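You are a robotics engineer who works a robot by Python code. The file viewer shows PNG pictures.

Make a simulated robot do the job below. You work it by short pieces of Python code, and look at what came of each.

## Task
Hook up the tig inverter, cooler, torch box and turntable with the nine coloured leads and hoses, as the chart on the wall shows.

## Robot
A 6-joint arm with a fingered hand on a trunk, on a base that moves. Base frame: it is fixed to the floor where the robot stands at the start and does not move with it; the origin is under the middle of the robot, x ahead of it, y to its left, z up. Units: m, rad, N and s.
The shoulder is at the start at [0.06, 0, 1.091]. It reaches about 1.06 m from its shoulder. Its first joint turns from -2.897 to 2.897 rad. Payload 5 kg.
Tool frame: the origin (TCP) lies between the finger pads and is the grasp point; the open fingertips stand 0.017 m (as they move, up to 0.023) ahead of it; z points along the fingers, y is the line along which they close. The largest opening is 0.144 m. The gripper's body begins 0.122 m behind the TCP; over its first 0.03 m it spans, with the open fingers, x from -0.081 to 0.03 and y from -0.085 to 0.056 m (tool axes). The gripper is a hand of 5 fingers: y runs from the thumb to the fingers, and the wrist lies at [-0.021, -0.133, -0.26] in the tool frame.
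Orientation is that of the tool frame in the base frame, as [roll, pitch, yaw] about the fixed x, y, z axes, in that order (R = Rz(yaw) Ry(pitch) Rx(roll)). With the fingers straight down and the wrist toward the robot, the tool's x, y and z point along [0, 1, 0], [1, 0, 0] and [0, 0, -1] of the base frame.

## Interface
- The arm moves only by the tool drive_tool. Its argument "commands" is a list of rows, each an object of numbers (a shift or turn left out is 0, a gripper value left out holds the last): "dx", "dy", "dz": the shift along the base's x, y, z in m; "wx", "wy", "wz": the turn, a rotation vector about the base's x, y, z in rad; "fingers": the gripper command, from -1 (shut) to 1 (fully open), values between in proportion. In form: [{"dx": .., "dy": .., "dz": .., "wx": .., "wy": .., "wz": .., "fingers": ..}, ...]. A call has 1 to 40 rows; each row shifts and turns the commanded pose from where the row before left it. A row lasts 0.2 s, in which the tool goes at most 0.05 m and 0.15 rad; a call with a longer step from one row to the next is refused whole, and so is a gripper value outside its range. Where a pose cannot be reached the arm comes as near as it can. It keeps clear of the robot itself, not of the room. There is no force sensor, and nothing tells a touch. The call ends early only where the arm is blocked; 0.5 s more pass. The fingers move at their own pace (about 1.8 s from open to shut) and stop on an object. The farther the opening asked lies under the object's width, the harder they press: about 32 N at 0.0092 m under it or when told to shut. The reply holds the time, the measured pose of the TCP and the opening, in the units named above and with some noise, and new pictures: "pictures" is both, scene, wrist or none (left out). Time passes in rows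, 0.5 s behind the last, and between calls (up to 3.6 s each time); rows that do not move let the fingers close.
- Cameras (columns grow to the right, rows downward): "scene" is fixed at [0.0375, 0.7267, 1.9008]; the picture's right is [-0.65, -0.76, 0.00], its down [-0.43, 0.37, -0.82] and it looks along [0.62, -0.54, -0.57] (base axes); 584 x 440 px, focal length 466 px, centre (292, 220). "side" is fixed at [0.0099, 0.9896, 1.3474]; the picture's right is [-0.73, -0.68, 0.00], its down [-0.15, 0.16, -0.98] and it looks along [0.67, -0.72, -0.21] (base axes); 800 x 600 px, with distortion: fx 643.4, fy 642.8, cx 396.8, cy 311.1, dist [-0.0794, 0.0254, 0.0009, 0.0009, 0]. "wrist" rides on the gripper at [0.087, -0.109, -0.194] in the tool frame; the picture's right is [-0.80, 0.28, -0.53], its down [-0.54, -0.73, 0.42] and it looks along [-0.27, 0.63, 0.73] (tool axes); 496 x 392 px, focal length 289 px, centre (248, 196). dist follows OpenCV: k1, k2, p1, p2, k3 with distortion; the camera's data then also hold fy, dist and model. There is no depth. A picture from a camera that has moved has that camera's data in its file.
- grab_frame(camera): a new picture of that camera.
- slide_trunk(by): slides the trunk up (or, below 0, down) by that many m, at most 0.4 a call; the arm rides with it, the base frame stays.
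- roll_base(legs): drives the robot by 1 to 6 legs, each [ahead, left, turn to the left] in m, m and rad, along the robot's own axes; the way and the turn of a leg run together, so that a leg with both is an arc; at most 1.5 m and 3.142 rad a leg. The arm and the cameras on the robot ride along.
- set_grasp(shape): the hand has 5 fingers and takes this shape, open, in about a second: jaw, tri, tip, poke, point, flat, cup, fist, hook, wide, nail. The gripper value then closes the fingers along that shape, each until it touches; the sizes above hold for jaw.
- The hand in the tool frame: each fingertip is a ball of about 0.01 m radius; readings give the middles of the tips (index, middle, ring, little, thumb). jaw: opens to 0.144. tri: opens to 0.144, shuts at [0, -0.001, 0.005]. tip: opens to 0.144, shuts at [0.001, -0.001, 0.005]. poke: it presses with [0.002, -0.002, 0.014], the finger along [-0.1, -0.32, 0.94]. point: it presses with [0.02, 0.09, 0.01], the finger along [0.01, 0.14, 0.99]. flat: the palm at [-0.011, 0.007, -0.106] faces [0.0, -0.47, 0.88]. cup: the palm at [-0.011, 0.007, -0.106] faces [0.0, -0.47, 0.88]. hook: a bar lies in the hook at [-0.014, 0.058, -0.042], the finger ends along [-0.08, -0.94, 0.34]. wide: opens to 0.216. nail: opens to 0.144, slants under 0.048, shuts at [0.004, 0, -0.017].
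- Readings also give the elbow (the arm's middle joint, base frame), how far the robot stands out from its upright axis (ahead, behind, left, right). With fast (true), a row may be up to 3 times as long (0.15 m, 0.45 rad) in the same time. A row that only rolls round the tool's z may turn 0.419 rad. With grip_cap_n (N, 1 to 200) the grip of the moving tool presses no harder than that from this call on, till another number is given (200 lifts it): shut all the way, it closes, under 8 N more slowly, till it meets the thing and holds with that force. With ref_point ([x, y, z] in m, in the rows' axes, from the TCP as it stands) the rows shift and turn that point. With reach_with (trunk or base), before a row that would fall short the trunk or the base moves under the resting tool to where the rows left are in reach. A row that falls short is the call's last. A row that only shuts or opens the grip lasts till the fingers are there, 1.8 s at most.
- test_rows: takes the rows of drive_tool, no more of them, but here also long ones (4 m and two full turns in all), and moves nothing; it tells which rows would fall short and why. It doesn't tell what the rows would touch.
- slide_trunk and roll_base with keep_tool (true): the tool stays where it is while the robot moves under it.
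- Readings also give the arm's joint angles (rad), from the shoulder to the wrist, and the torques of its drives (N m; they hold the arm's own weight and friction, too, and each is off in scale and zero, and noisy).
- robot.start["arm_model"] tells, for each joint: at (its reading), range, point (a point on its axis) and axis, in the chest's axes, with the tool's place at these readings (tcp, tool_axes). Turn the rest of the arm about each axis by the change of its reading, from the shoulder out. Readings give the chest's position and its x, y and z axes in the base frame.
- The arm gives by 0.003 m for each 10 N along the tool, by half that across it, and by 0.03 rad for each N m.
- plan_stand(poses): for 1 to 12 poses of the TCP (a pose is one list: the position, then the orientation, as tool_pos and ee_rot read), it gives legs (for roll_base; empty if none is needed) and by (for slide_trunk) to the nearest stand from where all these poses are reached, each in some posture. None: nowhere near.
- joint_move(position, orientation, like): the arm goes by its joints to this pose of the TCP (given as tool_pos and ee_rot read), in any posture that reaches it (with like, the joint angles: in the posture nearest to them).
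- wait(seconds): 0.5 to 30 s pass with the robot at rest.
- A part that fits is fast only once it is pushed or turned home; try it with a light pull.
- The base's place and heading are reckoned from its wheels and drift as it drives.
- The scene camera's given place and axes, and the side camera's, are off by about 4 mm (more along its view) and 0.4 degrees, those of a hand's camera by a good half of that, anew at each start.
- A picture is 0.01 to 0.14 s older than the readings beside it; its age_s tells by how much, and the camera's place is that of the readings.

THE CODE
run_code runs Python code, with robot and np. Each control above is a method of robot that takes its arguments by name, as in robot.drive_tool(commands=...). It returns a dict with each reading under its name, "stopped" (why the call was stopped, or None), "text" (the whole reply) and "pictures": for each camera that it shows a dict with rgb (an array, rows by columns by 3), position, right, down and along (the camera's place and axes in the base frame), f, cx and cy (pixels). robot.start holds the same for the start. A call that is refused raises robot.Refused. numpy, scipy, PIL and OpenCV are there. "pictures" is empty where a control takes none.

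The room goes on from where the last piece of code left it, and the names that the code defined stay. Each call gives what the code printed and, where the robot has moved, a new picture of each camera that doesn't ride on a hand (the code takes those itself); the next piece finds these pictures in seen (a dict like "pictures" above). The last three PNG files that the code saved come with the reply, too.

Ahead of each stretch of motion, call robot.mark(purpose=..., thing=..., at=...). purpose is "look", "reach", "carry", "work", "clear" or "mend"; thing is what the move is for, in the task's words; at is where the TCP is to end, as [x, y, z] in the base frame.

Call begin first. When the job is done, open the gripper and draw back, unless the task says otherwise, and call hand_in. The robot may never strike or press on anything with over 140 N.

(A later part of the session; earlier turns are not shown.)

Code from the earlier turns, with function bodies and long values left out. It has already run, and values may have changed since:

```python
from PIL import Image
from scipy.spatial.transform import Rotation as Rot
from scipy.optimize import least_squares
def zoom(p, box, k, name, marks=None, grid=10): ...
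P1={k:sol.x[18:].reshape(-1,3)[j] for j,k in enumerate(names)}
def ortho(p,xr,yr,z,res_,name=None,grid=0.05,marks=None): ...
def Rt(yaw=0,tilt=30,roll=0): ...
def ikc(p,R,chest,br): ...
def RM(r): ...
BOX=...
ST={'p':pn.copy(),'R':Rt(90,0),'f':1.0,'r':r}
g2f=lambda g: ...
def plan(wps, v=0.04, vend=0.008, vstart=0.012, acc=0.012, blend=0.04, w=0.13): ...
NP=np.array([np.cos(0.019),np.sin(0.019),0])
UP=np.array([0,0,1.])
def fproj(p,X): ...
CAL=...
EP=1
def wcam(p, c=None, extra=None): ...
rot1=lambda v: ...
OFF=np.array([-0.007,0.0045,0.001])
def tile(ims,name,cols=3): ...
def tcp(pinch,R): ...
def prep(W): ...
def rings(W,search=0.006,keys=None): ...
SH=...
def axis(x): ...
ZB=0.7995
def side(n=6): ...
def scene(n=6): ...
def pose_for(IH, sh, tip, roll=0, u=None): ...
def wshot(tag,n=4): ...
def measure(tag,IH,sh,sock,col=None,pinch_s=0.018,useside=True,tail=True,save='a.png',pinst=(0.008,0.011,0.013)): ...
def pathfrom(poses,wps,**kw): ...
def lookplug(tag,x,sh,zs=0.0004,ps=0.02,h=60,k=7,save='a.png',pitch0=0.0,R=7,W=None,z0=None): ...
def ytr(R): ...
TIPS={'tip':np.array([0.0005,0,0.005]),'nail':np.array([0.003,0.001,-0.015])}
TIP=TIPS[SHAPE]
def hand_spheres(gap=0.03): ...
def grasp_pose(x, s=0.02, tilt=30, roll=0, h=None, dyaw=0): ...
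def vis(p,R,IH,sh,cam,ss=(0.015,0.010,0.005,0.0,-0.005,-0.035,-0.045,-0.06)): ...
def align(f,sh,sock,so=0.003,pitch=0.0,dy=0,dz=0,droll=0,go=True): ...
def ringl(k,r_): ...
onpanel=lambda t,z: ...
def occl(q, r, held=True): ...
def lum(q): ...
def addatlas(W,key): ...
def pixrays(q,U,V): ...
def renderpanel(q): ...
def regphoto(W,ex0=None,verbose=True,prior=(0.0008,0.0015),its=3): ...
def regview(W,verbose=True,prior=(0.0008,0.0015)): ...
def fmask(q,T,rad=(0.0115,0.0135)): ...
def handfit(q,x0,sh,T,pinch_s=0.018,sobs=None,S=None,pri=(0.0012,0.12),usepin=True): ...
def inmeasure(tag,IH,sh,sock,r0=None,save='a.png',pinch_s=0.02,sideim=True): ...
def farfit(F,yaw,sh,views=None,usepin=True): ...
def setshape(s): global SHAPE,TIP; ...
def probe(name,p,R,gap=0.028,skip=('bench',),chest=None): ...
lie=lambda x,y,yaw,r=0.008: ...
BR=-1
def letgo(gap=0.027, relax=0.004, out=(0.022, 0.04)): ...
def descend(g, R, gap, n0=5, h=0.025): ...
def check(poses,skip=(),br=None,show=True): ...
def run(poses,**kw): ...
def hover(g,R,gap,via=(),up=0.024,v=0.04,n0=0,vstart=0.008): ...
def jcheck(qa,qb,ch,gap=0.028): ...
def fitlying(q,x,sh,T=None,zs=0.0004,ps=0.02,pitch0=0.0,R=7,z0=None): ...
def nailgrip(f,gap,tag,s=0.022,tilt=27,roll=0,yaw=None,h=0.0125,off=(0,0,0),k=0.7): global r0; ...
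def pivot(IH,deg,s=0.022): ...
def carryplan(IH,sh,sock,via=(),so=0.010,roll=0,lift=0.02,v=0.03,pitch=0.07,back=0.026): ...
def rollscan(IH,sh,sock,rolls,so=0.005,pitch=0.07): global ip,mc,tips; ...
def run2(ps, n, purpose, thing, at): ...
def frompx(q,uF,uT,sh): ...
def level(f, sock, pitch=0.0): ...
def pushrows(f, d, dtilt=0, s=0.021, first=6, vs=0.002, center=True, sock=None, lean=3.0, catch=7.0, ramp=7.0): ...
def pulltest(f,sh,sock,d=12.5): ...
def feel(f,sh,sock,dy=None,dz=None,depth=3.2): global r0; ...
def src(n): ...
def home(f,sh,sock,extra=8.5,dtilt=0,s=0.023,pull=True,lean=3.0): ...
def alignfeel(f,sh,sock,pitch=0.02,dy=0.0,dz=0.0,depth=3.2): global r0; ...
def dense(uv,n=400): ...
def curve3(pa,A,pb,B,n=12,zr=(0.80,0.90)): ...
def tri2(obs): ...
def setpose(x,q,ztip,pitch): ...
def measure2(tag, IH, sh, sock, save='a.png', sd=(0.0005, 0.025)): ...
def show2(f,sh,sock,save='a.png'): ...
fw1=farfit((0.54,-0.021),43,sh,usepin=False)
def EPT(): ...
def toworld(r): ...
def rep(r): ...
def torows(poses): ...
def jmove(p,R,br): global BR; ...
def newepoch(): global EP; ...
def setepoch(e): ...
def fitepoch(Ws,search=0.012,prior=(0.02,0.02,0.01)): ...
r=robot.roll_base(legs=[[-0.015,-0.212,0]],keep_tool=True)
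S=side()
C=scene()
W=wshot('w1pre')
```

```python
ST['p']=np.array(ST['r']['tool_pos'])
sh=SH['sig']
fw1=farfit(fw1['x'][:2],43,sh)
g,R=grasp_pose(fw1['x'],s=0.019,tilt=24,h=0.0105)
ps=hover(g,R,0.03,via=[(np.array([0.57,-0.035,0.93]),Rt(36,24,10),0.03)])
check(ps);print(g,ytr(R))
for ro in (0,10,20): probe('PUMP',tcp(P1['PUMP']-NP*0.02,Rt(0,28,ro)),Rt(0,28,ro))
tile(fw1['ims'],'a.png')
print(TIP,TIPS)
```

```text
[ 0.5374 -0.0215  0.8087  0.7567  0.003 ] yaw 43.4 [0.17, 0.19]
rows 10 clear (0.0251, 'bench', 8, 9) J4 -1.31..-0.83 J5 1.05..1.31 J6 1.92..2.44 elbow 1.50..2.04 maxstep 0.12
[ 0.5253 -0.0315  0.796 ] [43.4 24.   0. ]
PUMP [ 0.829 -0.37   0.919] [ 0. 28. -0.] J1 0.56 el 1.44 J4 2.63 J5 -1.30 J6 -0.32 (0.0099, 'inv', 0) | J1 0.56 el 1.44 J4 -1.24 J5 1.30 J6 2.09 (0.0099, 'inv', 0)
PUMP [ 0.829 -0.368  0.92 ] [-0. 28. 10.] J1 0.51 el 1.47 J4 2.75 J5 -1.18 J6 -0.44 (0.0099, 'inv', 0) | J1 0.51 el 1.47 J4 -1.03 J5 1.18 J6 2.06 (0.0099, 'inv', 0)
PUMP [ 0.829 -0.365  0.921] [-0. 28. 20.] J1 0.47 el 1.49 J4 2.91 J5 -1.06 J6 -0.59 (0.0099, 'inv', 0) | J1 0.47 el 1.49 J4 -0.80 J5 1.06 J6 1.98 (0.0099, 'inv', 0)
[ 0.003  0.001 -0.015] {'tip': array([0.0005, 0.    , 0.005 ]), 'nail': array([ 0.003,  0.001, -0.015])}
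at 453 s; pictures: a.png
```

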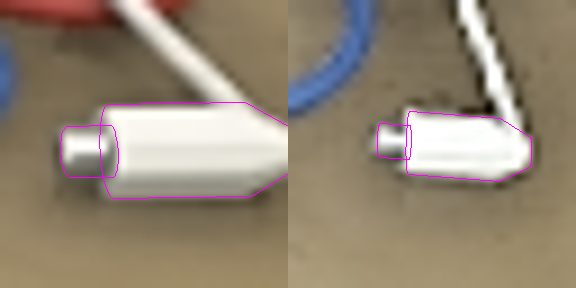

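```python
robot.mark(purpose='reach',thing='white lead, free plug',at=[round(float(v),3) for v in g])
r=run(ps)
f=lookplug('w1h',fw1['x'],sh,h=70,k=6)
Image.fromarray(f['W']['rgb']).resize((992,784),Image.BICUBIC).save('b.png')
```

```text
t 455.0 pos [0.525, -0.0314, 0.819] err mm [ 1.1  1.5 -1. ] rot err [-0.     0.001 -0.002] gap 0.0299 stopped None
reg ['RETURN', 'COLD', 'WARM', 'POWER', 'MINUS'] ex [-0.8  1.3 -0.7  0.3  1.6  0.7] px 0.06
plug [ 0.5374 -0.0218  0.8087  0.7377 -0.03  ] yaw 42.3 moved [ 0.  -0.3 -0. ] [0.24] arm err [0.1 1.1 0. ]
at 455 s; pictures: scene, side, a.png, b.png
```

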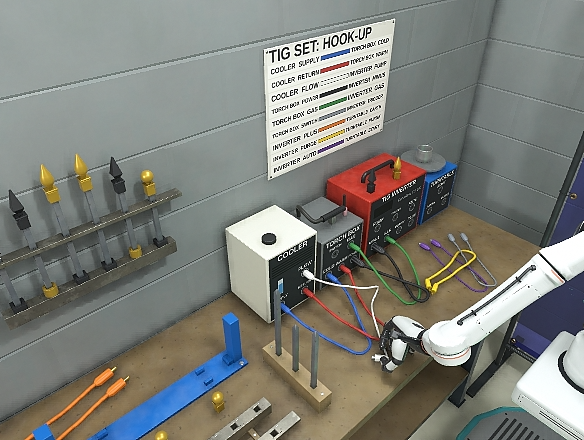

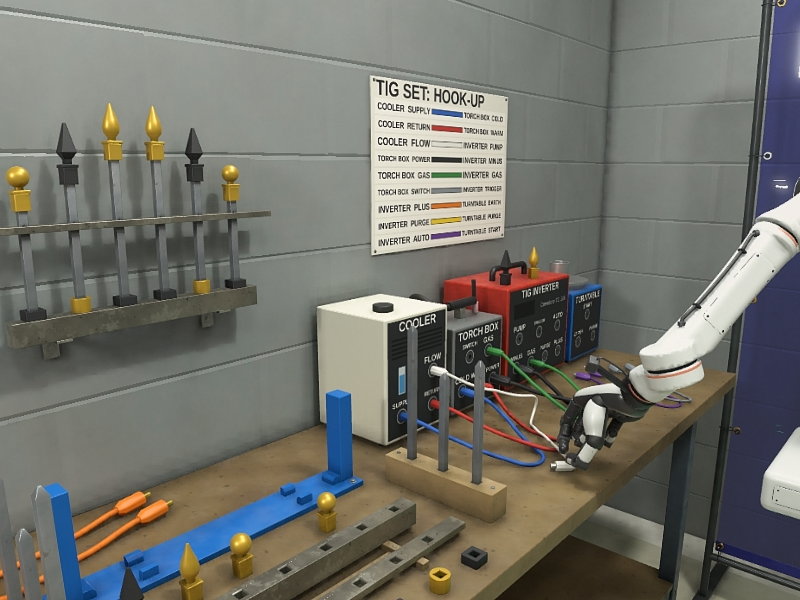

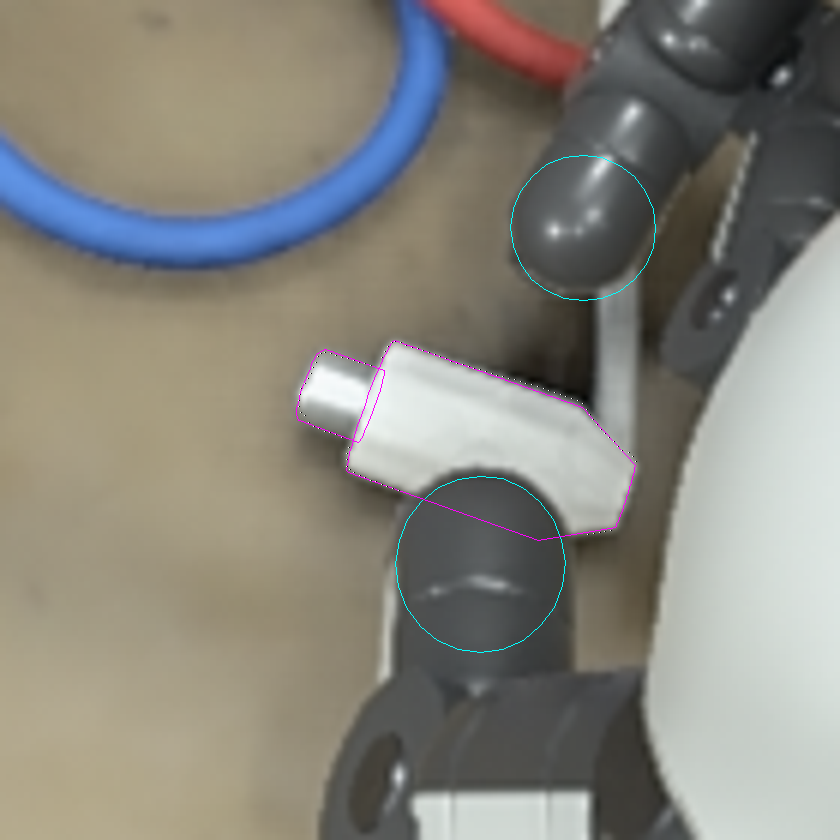

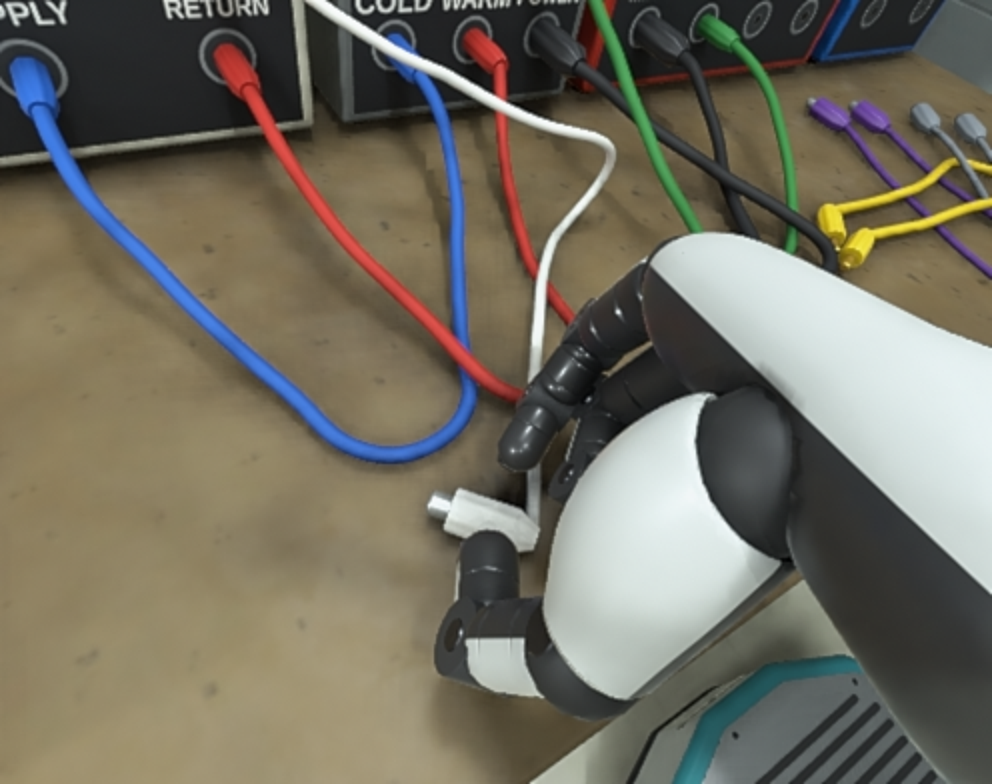

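```python
q=f['q'];S=side();C=scene()
A=np.array([[533,520],[534,480],[537,370],[540,290],[548,250]])/2
B=np.array([[571,461],[557,449.5],[540,433],[531,424]])
cv=curve3(q,A,S,B,n=10,zr=(0.80,0.86));print(cv.round(4))
x=f['x'];ax=axis(x);rt=np.cross(ax,[0,0,1])
for c in cv: print('s %.1f lat %.1f h %.1f'%(-(c[:3]-x[:3])@ax*1e3,(c[:3]-x[:3])@rt*1e3,(c[2]-ZB)*1e3))
print(hand_spheres(0.03).round(4))
g,R=grasp_pose(x,s=0.019,tilt=24,h=0.0105)
HS=hand_spheres(0.03);Cc=HS[:,:3]@R.T+g
for c,r_ in zip(Cc,HS[:,3]): print('s %.1f lat %.1f h %.1f r %.1f'%(-(c[:3]-x[:3])@ax*1e3,(c[:3]-x[:3])@rt*1e3,(c[2]-ZB)*1e3,r_*1e3))
```

```text
[[ 0.516  -0.0487  0.8144  2.8347]
 [ 0.5297 -0.059   0.8096  0.0502]
 [ 0.5432 -0.0684  0.8084  0.0622]
 [ 0.5574 -0.0781  0.8081  0.0249]
 [ 0.5728 -0.0885  0.8081  0.048 ]
 [ 0.589  -0.0989  0.809   0.0315]
 [ 0.6062 -0.1097  0.8105  0.0559]
 [ 0.6246 -0.1218  0.812   0.0711]
 [ 0.6453 -0.1374  0.812   0.05  ]
 [ 0.6695 -0.1588  0.8096  0.0498]]
s 34.1 lat 5.5 h 14.9
s 30.8 lat 22.3 h 10.1
s 27.1 lat 38.4 h 8.9
s 23.1 lat 55.2 h 8.6
s 18.7 lat 73.1 h 8.6
s 13.7 lat 91.7 h 9.5
s 8.3 lat 111.3 h 11.0
s 2.9 lat 132.6 h 12.5
s -1.9 lat 158.1 h 12.5
s -5.5 lat 190.1 h 10.1
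[[ 0.004   0.028  -0.0153  0.01  ]
 [ 0.0047  0.0378 -0.0269  0.0107]
 [ 0.0053  0.0477 -0.0384  0.0113]
 [ 0.006   0.0575 -0.05    0.012 ]
 [ 0.006   0.0575 -0.05    0.012 ]
 [ 0.008   0.055  -0.07    0.0123]
 [ 0.01    0.0525 -0.09    0.0127]
 [ 0.012   0.05   -0.11    0.013 ]
 [ 0.002  -0.025  -0.0145  0.011 ]
 [ 0.002  -0.04   -0.0178  0.012 ]
 [ 0.002  -0.055  -0.021   0.013 ]
 [ 0.002  -0.055  -0.021   0.013 ]
 [ 0.003  -0.0592 -0.0385  0.0135]
 [ 0.004  -0.0635 -0.056   0.014 ]
 [ 0.004  -0.0635 -0.056   0.019 ]
 [ 0.007  -0.0478 -0.093   0.0205]
 [ 0.01   -0.032  -0.13    0.022 ]
 [-0.013   0.048  -0.108   0.011 ]
 [-0.013   0.0505 -0.0755  0.011 ]
 [-0.013   0.053  -0.043   0.011 ]
 [-0.013   0.053  -0.043   0.011 ]
 [-0.013   0.0345 -0.042   0.011 ]
 [-0.013   0.016  -0.041   0.011 ]
 [-0.013   0.016  -0.041   0.011 ]
 [-0.013  -0.008  -0.062   0.011 ]
 [-0.037   0.048  -0.11    0.011 ]
 [-0.037   0.0505 -0.0785  0.011 ]
 [-0.037   0.053  -0.047   0.011 ]
 [-0.037   0.053  -0.047   0.011 ]
 [-0.037   0.0345 -0.046   0.011 ]
 [-0.037   0.016  -0.045   0.011 ]
 [-0.037   0.016  -0.045   0.011 ]
 [-0.037  -0.008  -0.066   0.011 ]
 [-0.058   0.048  -0.114   0.011 ]
 [-0.058   0.0505 -0.0845  0.011 ]
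 [-0.058   0.053  -0.055   0.011 ]
 [-0.058   0.053  -0.055   0.011 ]
 [-0.058   0.0345 -0.054   0.011 ]
 [-0.058   0.016  -0.053   0.011 ]
 [-0.058   0.016  -0.053   0.011 ]
 [-0.058  -0.008  -0.074   0.011 ]
 [ 0.012   0.04   -0.115   0.02  ]
 [ 0.0087  0.02   -0.127   0.0216]
 [ 0.0054  0.     -0.139   0.0232]
 [ 0.0021 -0.02   -0.151   0.0248]
 [-0.0012 -0.04   -0.163   0.0264]
 [-0.0045 -0.06   -0.175   0.028 ]
 [-0.022   0.04   -0.115   0.02  ]
 [-0.0219  0.02   -0.127   0.0216]
 [-0.0218  0.     -0.139   0.0232]
 [-0.0217 -0.02   -0.151   0.0248]
 [-0.0216 -0.04   -0.163   0.0264]
 [-0.0215 -0.06   -0.175   0.028 ]
 [-0.06    0.04   -0.115   0.02  ]
 [-0.0561  0.02   -0.127   0.0216]
 [-0.0522  0.     -0.139   0.0232]
 [-0.0483 -0.02   -0.151   0.0248]
 [-0.0444 -0.04   -0.163   0.0264]
 [-0.0405 -0.06   -0.175   0.028 ]
 [-0.021  -0.075  -0.187   0.04  ]
 [-0.021  -0.0943 -0.2113  0.046 ]
 [-0.021  -0.1137 -0.2357  0.052 ]
 [-0.021  -0.133  -0.26    0.058 ]
 [ 0.089  -0.114  -0.2     0.017 ]
 [ 0.091  -0.119  -0.206   0.017 ]
 [ 0.087  -0.115  -0.2     0.009 ]
 [ 0.0535 -0.1    -0.195   0.01  ]
 [ 0.02   -0.085  -0.19    0.011 ]]
s 18.3 lat 27.0 h 12.1 r 10.0
s 22.7 lat 36.8 h 23.0 r 10.7
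s 27.1 lat 46.6 h 33.8 r 11.3
s 31.5 lat 56.5 h 44.6 r 12.0
s 31.5 lat 56.5 h 44.6 r 12.0
s 38.4 lat 54.0 h 63.7 r 12.3
s 45.3 lat 51.5 h 82.8 r 12.7
s 52.2 lat 49.0 h 101.9 r 13.0
s 19.7 lat -26.0 h 10.6 r 11.0
s 21.1 lat -41.0 h 13.6 r 12.0
s 22.6 lat -56.0 h 16.5 r 13.0
s 22.6 lat -56.0 h 16.5 r 13.0
s 29.2 lat -60.2 h 32.9 r 13.5
s 35.9 lat -64.5 h 49.3 r 14.0
s 35.9 lat -64.5 h 49.3 r 19.0
s 49.3 lat -48.7 h 84.3 r 20.5
s 62.6 lat -33.0 h 119.4 r 22.0
s 73.8 lat 47.0 h 89.9 r 11.0
s 59.7 lat 49.5 h 60.2 r 11.0
s 45.6 lat 52.0 h 30.5 r 11.0
s 45.6 lat 52.0 h 30.5 r 11.0
s 45.2 lat 33.5 h 29.6 r 11.0
s 44.7 lat 15.0 h 28.7 r 11.0
s 44.7 lat 15.0 h 28.7 r 11.0
s 53.9 lat -9.0 h 47.9 r 11.0
s 96.3 lat 47.0 h 82.0 r 11.0
s 82.6 lat 49.5 h 53.2 r 11.0
s 69.0 lat 52.0 h 24.4 r 11.0
s 69.0 lat 52.0 h 24.4 r 11.0
s 68.5 lat 33.5 h 23.5 r 11.0
s 68.1 lat 15.0 h 22.6 r 11.0
s 68.1 lat 15.0 h 22.6 r 11.0
s 77.2 lat -9.0 h 41.8 r 11.0
s 117.0 lat 47.0 h 77.1 r 11.0
s 104.2 lat 49.5 h 50.1 r 11.0
s 91.4 lat 52.0 h 23.2 r 11.0
s 91.4 lat 52.0 h 23.2 r 11.0
s 90.9 lat 33.5 h 22.3 r 11.0
s 90.5 lat 15.0 h 21.4 r 11.0
s 90.5 lat 15.0 h 21.4 r 11.0
s 99.6 lat -9.0 h 40.5 r 11.0
s 54.3 lat 39.0 h 106.5 r 20.0
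s 62.5 lat 19.0 h 116.1 r 21.6
s 70.7 lat -1.0 h 125.7 r 23.2
s 78.9 lat -21.0 h 135.3 r 24.8
s 87.1 lat -41.0 h 145.0 r 26.4
s 95.2 lat -61.0 h 154.6 r 28.0
s 85.0 lat 39.0 h 92.6 r 20.0
s 90.1 lat 19.0 h 103.6 r 21.6
s 95.2 lat -1.0 h 114.6 r 23.2
s 100.3 lat -21.0 h 125.7 r 24.8
s 105.4 lat -41.0 h 136.7 r 26.4
s 110.6 lat -61.0 h 147.7 r 28.0
s 119.2 lat 39.0 h 77.2 r 20.0
s 120.9 lat 19.0 h 89.7 r 21.6
s 122.6 lat -1.0 h 102.3 r 23.2
s 124.3 lat -21.0 h 114.8 r 24.8
s 126.0 lat -41.0 h 127.4 r 26.4
s 127.7 lat -61.0 h 139.9 r 28.0
s 115.3 lat -76.0 h 158.8 r 40.0
s 125.9 lat -95.3 h 181.1 r 46.0
s 136.4 lat -114.6 h 203.3 r 52.0
s 147.0 lat -133.9 h 225.5 r 58.0
s 21.8 lat -114.9 h 215.4 r 17.0
s 22.6 lat -119.9 h 221.7 r 17.0
s 23.6 lat -115.9 h 214.6 r 9.0
s 51.7 lat -101.0 h 196.4 r 10.0
s 79.7 lat -86.0 h 178.2 r 11.0
at 455 s; pictures: none, as the robot has not moved
```

```python
f=nailgrip(f,0.03,'w1g',s=0.0185,tilt=24,roll=0,yaw=42.6,h=0.0105)
IHg=f['IH'];print(IHg)
```

```text
rows 4 clear (0.1584, 'rod3', 64, 2) J4 -1.33..-1.32 J5 1.03..1.05 J6 2.47..2.52 elbow 2.03..2.03 maxstep 0.02
t 456.8 pos [0.5256, -0.0316, 0.7945] err mm [0.1 0.4 1. ] rot err [-0.002  0.003  0.002] gap 0.0218 stopped None
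tips [[0.0041, 0.0196, -0.0166], [0.0036, -0.0207, -0.0179]] force [0.9 0.  2.4]
frames differ [40. 11.  4.  2.  0.]
photo reg n 701 ex [-0.6  0.1 -0.9  1.2  1.5 -0.2] corr 0.761
plug [ 0.5398 -0.0247  0.8089  0.5225 -0.0144] yaw 29.9 moved [ 2.4 -2.9  0.2] [0.17] arm err [1.8 0.4 1.8]
tips over bench mm [12.7 13.5]
IH [18.2  3.5 -6.8] [0.8851 0.2216 0.4093]
(array([ 0.0182,  0.0035, -0.0068]), array([0.8851, 0.2216, 0.4093]))
at 457 s; pictures: scene, side, a.png
```

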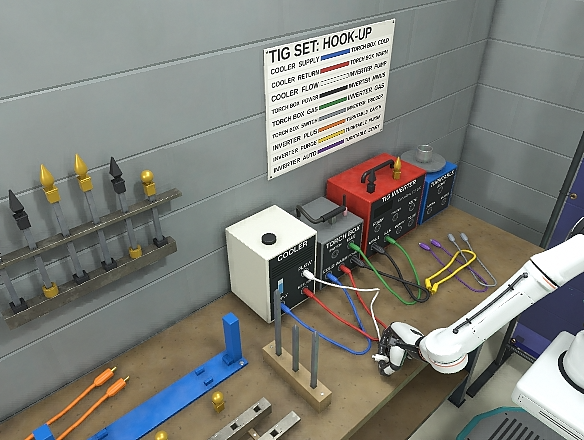

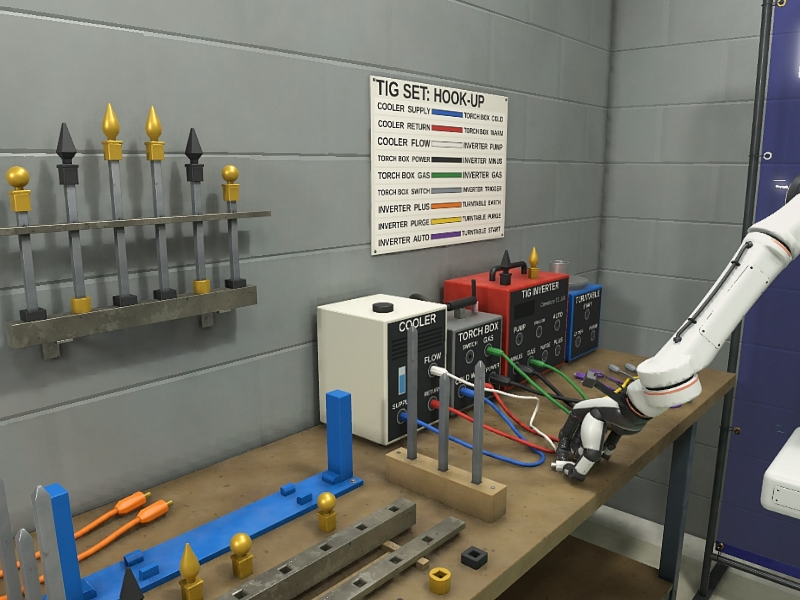

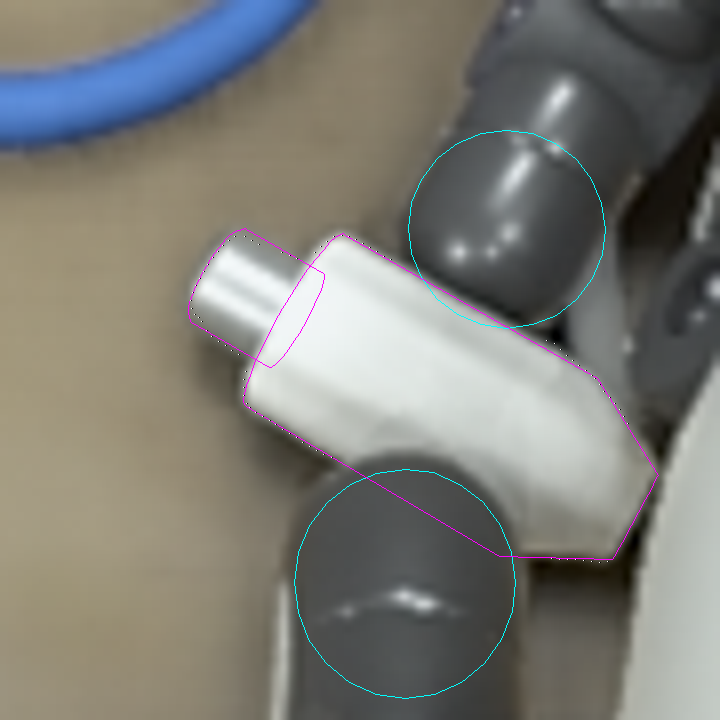

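```python
x=f['x'].copy();tail=x[:3]-axis(x)*0.036
def rotabout(c,deg,p=None,R=None,dz=0):
    p=ST['p'] if p is None else p;R=ST['R'] if R is None else R
    Z=rot1(UP*np.radians(deg));return c+Z@(p-c)+[0,0,dz],Z@R
a=24
w=[rotabout(tail,a*t,dz=dz)+(None,) for t,dz in((0.15,0.002),(0.8,0.002),(1,0))]
ps=plan(w,v=0.006,vstart=0.003,vend=0.003,w=0.09,blend=0.002)
xn=x.copy();xn[:3]=tail+rot1(UP*np.radians(a))@(x[:3]-tail);xn[3]+=np.radians(a)
g,R=grasp_pose(xn,s=0.021,tilt=24,h=0.0115)
ps+=[(ps[-1][0],ps[-1][1],g2f(0.029))]
ps=pathfrom(ps,[(g,R,0.029)],v=0.004,vstart=0.003,vend=0.002,w=0.08)
check(ps);print(len(ps),xn,np.degrees(xn[3]),g,ytr(R),ST['f'])
```

```text
rows 9 clear (-0.0014, 'bench', 8, 4) J4 -1.56..-1.36 J5 0.65..0.96 J6 2.51..2.55 elbow 2.07..2.21 maxstep 0.08
9 [ 0.5298 -0.0135  0.8089  0.9414 -0.0144] 53.937007645934116 [ 0.5186 -0.0272  0.797 ] [53.9 24.   0. ] -1.0
at 457 s; pictures: none, as the robot has not moved
```

```python
robot.mark(purpose='mend',thing='white lead, free plug (turned in the pinch)',at=[round(float(v),3) for v in g])
r=run(ps,grip_cap_n=5)
f=lookplug('w1g2',xn,sh,h=60,k=6)
```

```text
t 460.5 pos [0.5198, -0.0268, 0.7965] err mm [ 1.2  0.4 -0.5] rot err [-0.003 -0.002  0.005] gap 0.0299 stopped None
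reg ['MINUS'] ex [ 0.2  0.   0.6 -0.7 -0.9  0.3] px 0.01
photo reg n 886 ex [-0.3  0.5  1.  -0.2 -1.3  0.5] corr 0.642
plug [ 0.5263 -0.0147  0.8088  0.9988 -0.0224] yaw 57.2 moved [-3.5 -1.2 -0.1] [0.23] arm err [ 0.6 -0.1 -0.8]
at 460 s; pictures: scene, side, a.png
```

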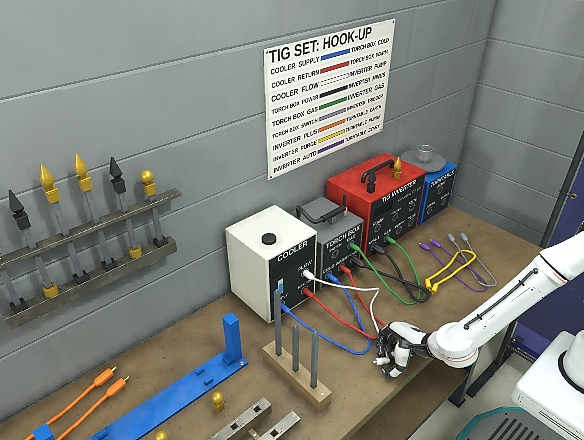

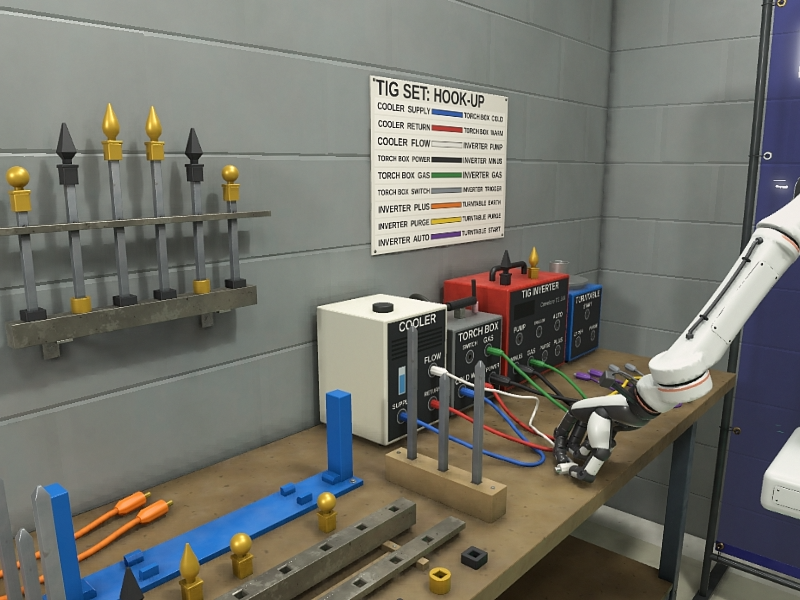

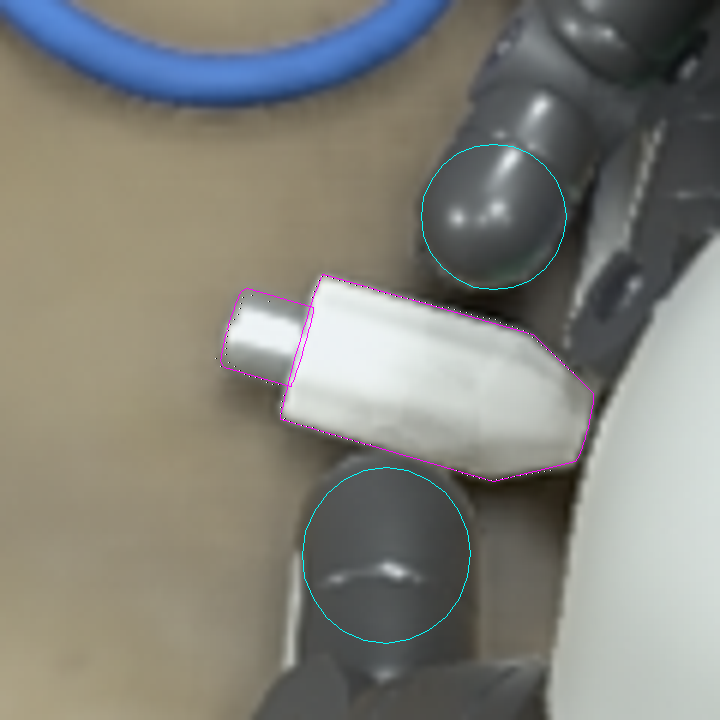

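```python
robot.mark(purpose='reach',thing='white lead, free plug',at=[round(float(v),3) for v in ST['p']])
f=nailgrip(f,0.029,'w1g3',s=0.0205,tilt=24,roll=0,yaw=56.5,h=0.0105)
IHg=f['IH'];print(IHg)
```

```text
rows 2 clear (0.1693, 'block', 10, 0) J4 -1.45..-1.43 J5 0.82..0.84 J6 2.52..2.53 elbow 2.14..2.16 maxstep 0.02
t 462.0 pos [0.5164, -0.0291, 0.794] err mm [ 0.6 -0.5 -0.1] rot err [-0.007 -0.002 -0.   ] gap 0.0188 stopped None
tips [[0.0038, 0.0183, -0.0159], [0.004, -0.0207, -0.018]] force [-0.9  0.3  3.6]
reg ['MINUS'] ex [ 0.1  0.   0.2 -0.3 -0.4  0.2] px 0.01
photo reg n 602 ex [-0.2  0.1  0.  -0.5 -0.   0.2] corr 0.619
plug [ 0.5251 -0.0143  0.8095  0.9812 -0.0308] yaw 56.2 moved [-1.2  0.4  0.8] [0.2] arm err [ 0.2 -0.8  0.7]
tips over bench mm [11.4 13.3]
IH [22.1 -0.7 -6.4] [0.9017 0.0051 0.4323]
(array([ 0.0221, -0.0007, -0.0064]), array([0.9017, 0.0051, 0.4323]))
at 462 s; pictures: scene, side, a.png
```

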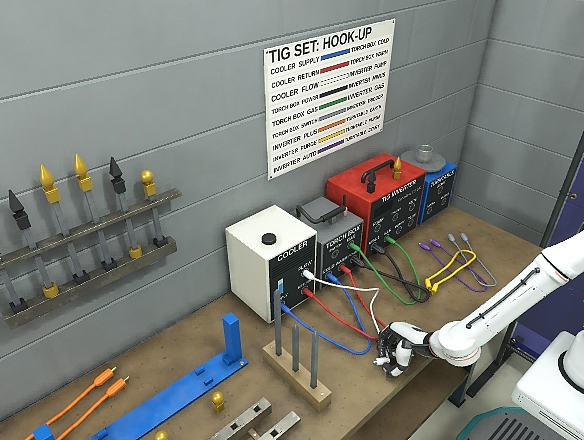

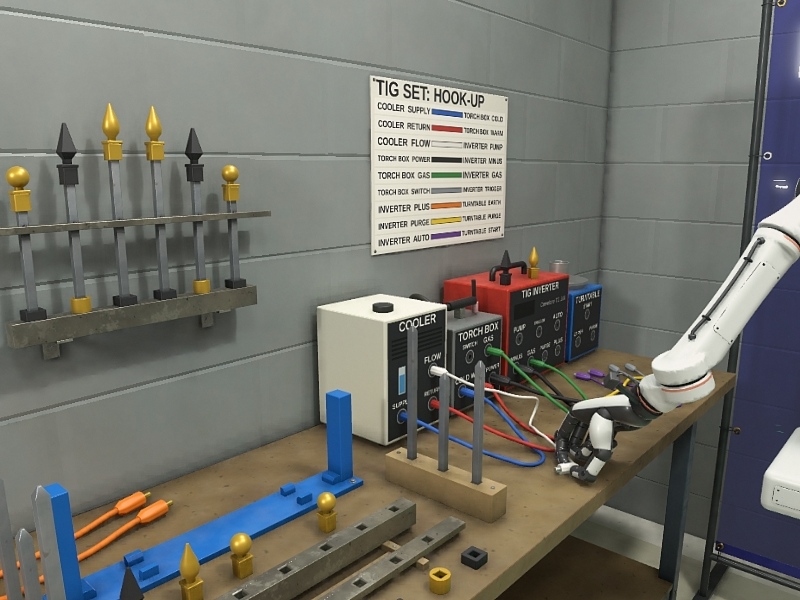

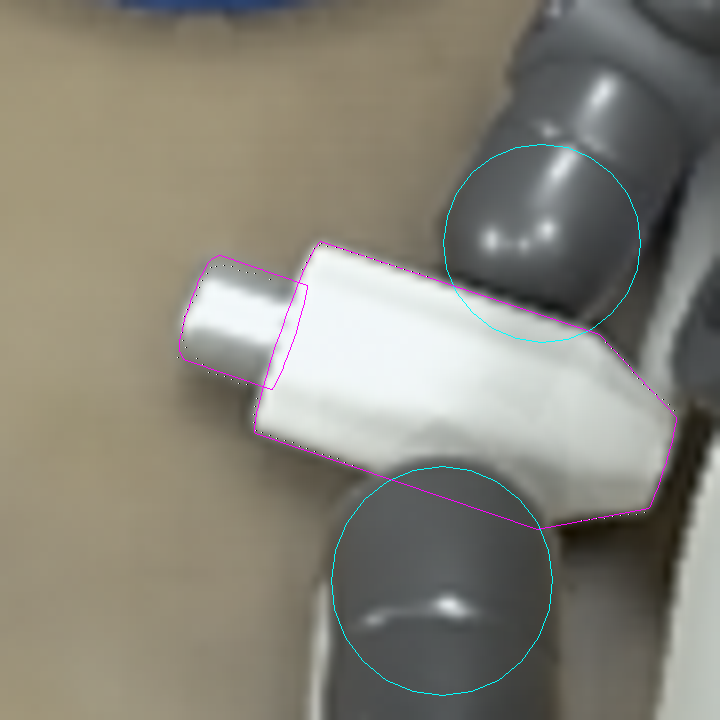

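```python
IH=pivot(IHg,4,0.0205)
S=side();C=scene()
rollscan(IH,sh,'PUMP',(0,10,15,20),so=0.008)
u=axis(np.r_[0,0,0,CAL['ang'],0.07]);pS,RS=pose_for(IH,sh,P1['PUMP']-NP*0.010,roll=10,u=u)
p0=ST['p'].copy()
psA=plan([(p0+[0,0,0.02],None,None,0.01),(np.array([0.53,-0.06,0.93]),Rt(45,26,8)),(np.array([0.56,-0.25,1.02]),Rt(20,28,10)),(np.array([0.64,-0.40,1.02]),RS)],v=0.035,vstart=0.006,vend=0.012,acc=0.008,blend=0.07)
check(psA[2:]);print(pS,ytr(RS),len(psA))
```

```text
0 [ 1.1 25.6 -0. ] side [ -7.   -9.4 -12.6  -9.   11.4  13.7] scene [-4.4 -6.1]
rows 1 clear (0.0073, 'inv', 0, 0) J4 -1.22..-1.22 J5 1.32..1.32 J6 2.01..2.01 elbow 1.41..1.41 maxstep 0.00
10 [ 1.8 25.7  9.9] side [ -6.8  -8.8 -10.   -9.9  11.2  13.7] scene [ -8.  -10.3]
rows 1 clear (0.0071, 'inv', 0, 0) J4 -1.00..-1.00 J5 1.18..1.18 J6 1.97..1.97 elbow 1.44..1.44 maxstep 0.00
15 [ 2.2 25.8 14.9] side [ -7.4  -9.7 -11.6  -9.8  11.3  13.7] scene [-5.4 -7.3]
rows 1 clear (0.007, 'inv', 0, 0) J4 -0.89..-0.89 J5 1.12..1.12 J6 1.93..1.93 elbow 1.45..1.45 maxstep 0.00
20 [ 2.6 26.  19.8] side [-5.  -6.5 -7.3 -7.5 11.4 13.7] scene [-3.5 -5.9]
rows 1 clear (0.0069, 'inv', 0, 0) J4 -0.77..-0.77 J5 1.07..1.07 J6 1.87..1.87 elbow 1.46..1.46 maxstep 0.00
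rows 17 clear (0.0302, 'bench', 8, 0) J4 -1.36..-1.01 J5 0.85..1.29 J6 1.90..2.42 elbow 1.96..2.15 maxstep 0.09
[ 0.8076 -0.3696  0.9166] [ 1.8 25.7  9.9] 19
at 462 s; pictures: none, as the robot has not moved
```

```python
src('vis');rollscan(IH,sh,'PUMP',(25,30,35,40),so=0.008)
```

```text
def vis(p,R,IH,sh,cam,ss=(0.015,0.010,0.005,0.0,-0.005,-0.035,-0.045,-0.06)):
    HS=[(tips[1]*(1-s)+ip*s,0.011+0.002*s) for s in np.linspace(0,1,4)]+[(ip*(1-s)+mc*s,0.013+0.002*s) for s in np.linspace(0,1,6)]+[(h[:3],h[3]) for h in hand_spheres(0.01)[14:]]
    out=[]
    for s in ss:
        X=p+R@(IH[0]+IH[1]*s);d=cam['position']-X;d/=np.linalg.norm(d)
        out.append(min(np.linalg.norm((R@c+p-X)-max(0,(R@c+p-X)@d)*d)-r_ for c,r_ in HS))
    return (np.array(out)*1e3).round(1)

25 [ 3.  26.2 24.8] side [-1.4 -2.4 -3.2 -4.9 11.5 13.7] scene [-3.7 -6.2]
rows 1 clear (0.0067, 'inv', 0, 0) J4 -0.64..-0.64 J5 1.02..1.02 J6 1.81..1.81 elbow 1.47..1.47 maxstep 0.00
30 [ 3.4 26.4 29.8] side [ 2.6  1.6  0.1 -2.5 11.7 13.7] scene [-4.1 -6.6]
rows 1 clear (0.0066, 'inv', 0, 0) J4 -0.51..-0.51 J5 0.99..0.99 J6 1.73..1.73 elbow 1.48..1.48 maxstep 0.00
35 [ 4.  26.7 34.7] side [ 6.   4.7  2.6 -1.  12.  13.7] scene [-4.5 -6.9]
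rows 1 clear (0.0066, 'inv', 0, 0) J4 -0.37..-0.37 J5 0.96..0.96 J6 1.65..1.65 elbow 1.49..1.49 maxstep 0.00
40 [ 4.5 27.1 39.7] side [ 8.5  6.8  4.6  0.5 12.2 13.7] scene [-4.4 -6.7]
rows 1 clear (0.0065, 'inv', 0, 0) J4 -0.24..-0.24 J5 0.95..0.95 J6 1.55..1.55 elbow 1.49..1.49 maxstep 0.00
at 462 s; pictures: none, as the robot has not moved
```

```python
pS,RS=pose_for(IH,sh,P1['PUMP']-NP*0.010,roll=33,u=u)
psA=plan([(p0+[0,0,0.02],None,None,0.01),(np.array([0.53,-0.06,0.93]),Rt(45,26,10)),(np.array([0.56,-0.25,1.02]),Rt(22,28,22)),(np.array([0.65,-0.40,1.01]),RS)],v=0.035,vstart=0.006,vend=0.012,acc=0.008,blend=0.07)
check(psA[2:])
robot.mark(purpose='carry',thing='white lead plug to INVERTER PUMP',at=[round(float(v),3) for v in pS])
r=run(psA,grip_cap_n=200)
S=side();C=scene();zoom(S,(410,270,690,480),3.5,'a.png',grid=0);zoom(C,(290,190,500,370),4.5,'b.png',grid=0)
W=wshot('w1c');Image.fromarray(W['rgb']).resize((992,784),Image.BICUBIC).save('c.png')
```

```text
rows 17 clear (0.0306, 'bench', 8, 0) J4 -1.36..-0.42 J5 0.84..1.10 J6 1.57..2.42 elbow 1.96..2.15 maxstep 0.10
t 466.4 pos [0.6516, -0.3971, 1.0077] err mm [ 1.6  2.9 -2.3] rot err [-0.     0.002  0.004] gap 0.011 stopped None
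at 466 s; pictures: scene, side, a.png, b.png, c.png
```

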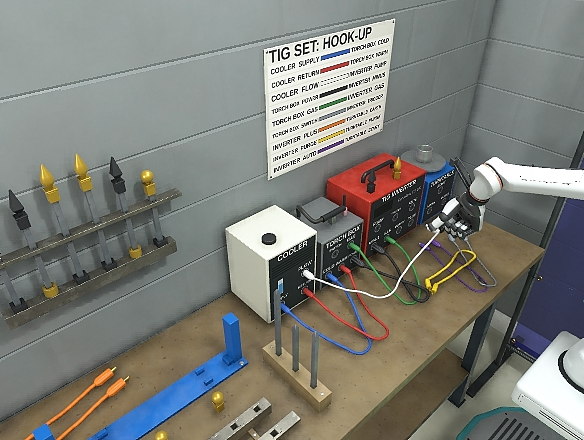

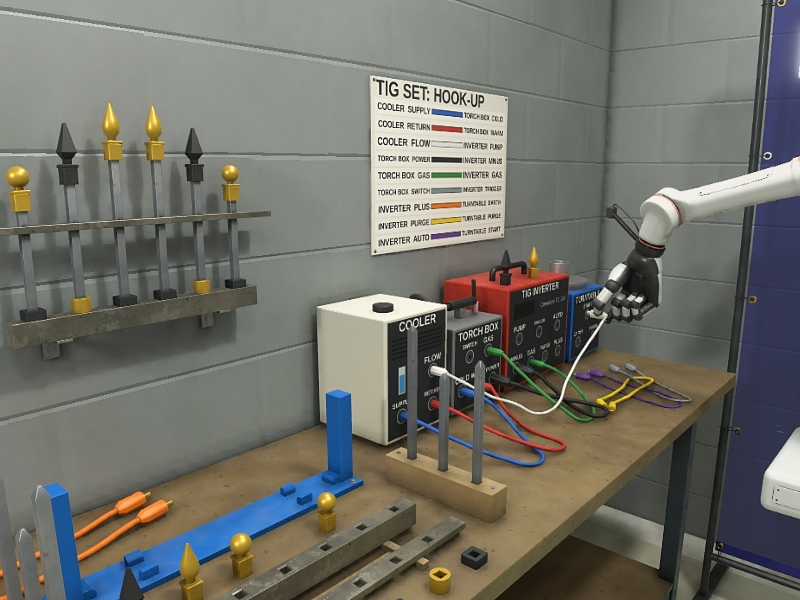

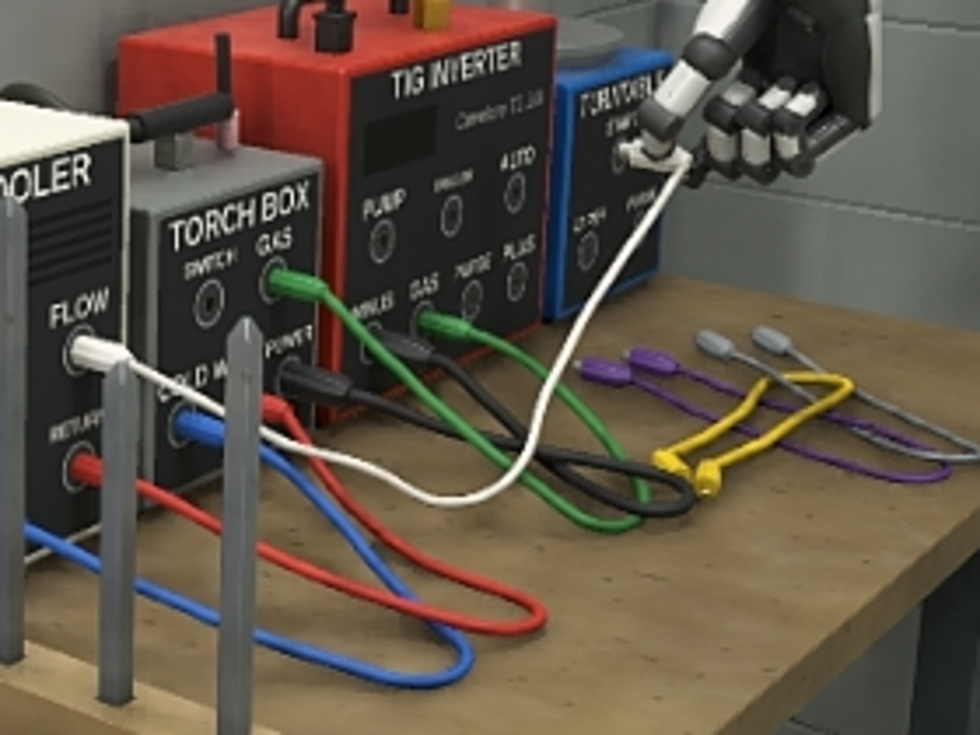

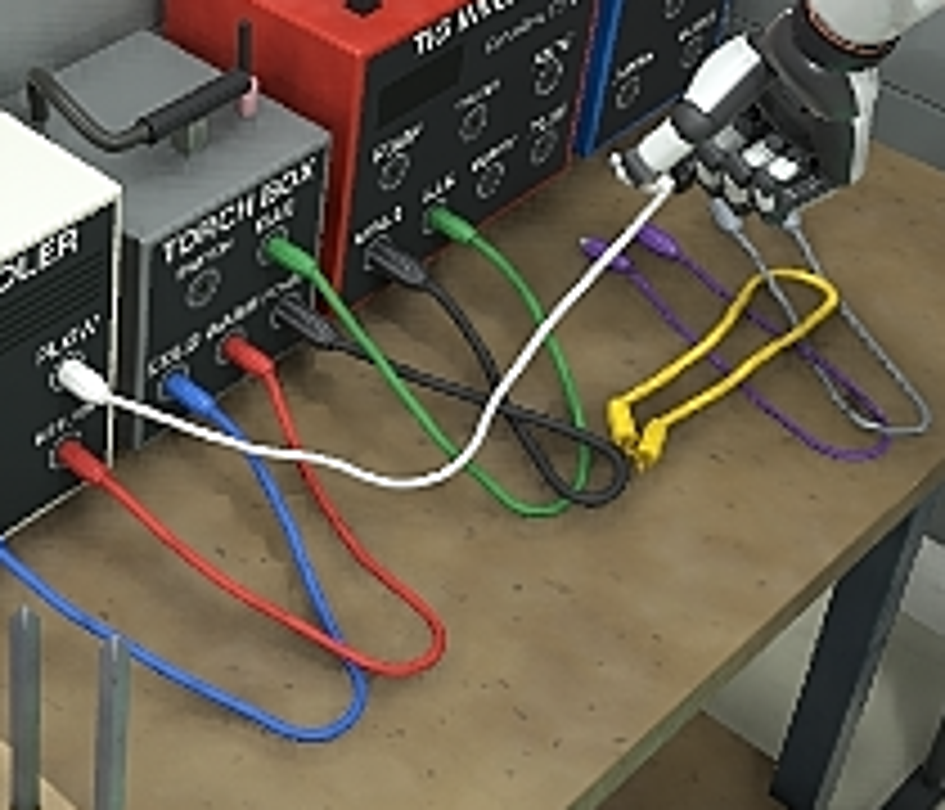

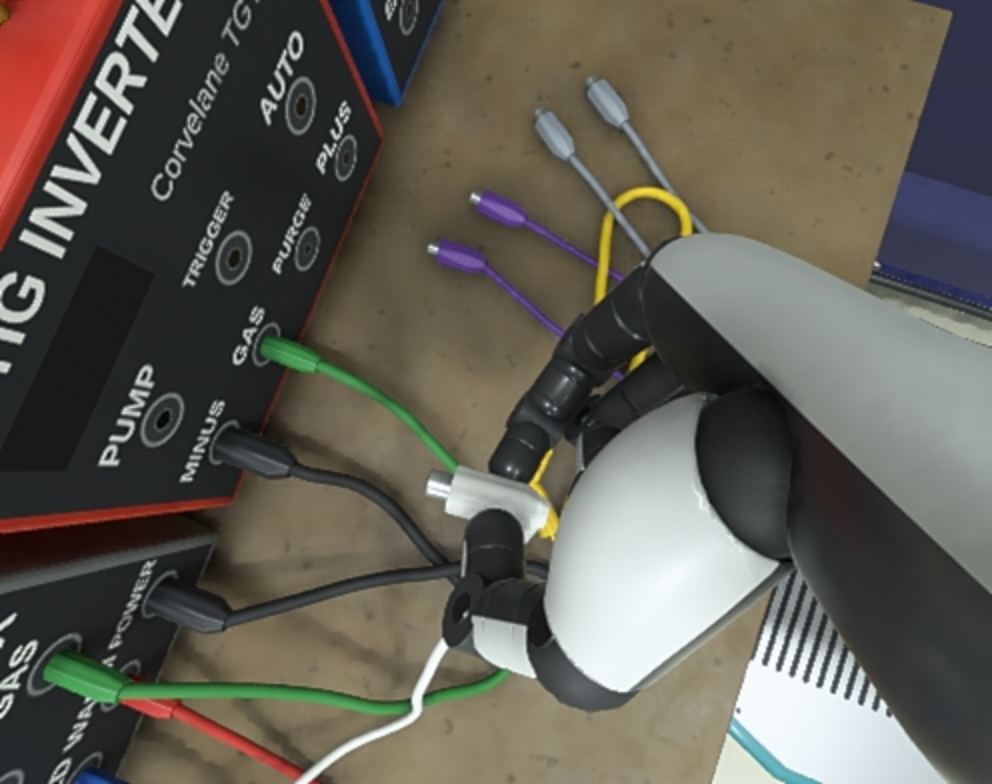

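```python
psB=plan([(np.array([0.765,-0.39,0.99]),RS),(pS-NP*0.022+UP*0.004,RS,None,0.02),(pS-NP*0.008,RS,None,0.01),(pS,RS,None,0.006)],v=0.03,vstart=0.012,vend=0.003,acc=0.008,blend=0.04)
check(psB)
r=run(psB)
f=measure('w1m',IH,sh,'PUMP',pinch_s=0.0205,useside=False)
show2(f,sh,'PUMP','b.png')
```

```text
rows 12 clear (0.0292, 'inv', 0, 11) J4 -0.42..-0.42 J5 0.92..1.05 J6 1.58..1.72 elbow 1.58..1.93 maxstep 0.08
t 469.3 pos [0.8097, -0.3631, 0.918] err mm [ 2.3  0.6 -0.6] rot err [ 0.002  0.002 -0.003] gap 0.0112 stopped None
photo reg n 4485 ex [ 0.4 -0.6 -0.9 -0.9 -0.3 -0.7] corr 0.932
wrist only [-7.8  3.6 -1.2] [4.4 4.1] [0.1] 70.5
tool tilt 22.1 fingers [[0.0035, 0.0156, -0.0163], [0.0036, -0.0188, -0.0184]] arm err [ 1.7  0.4 -1.3]
at 469 s; pictures: scene, side, a.png, b.png
```

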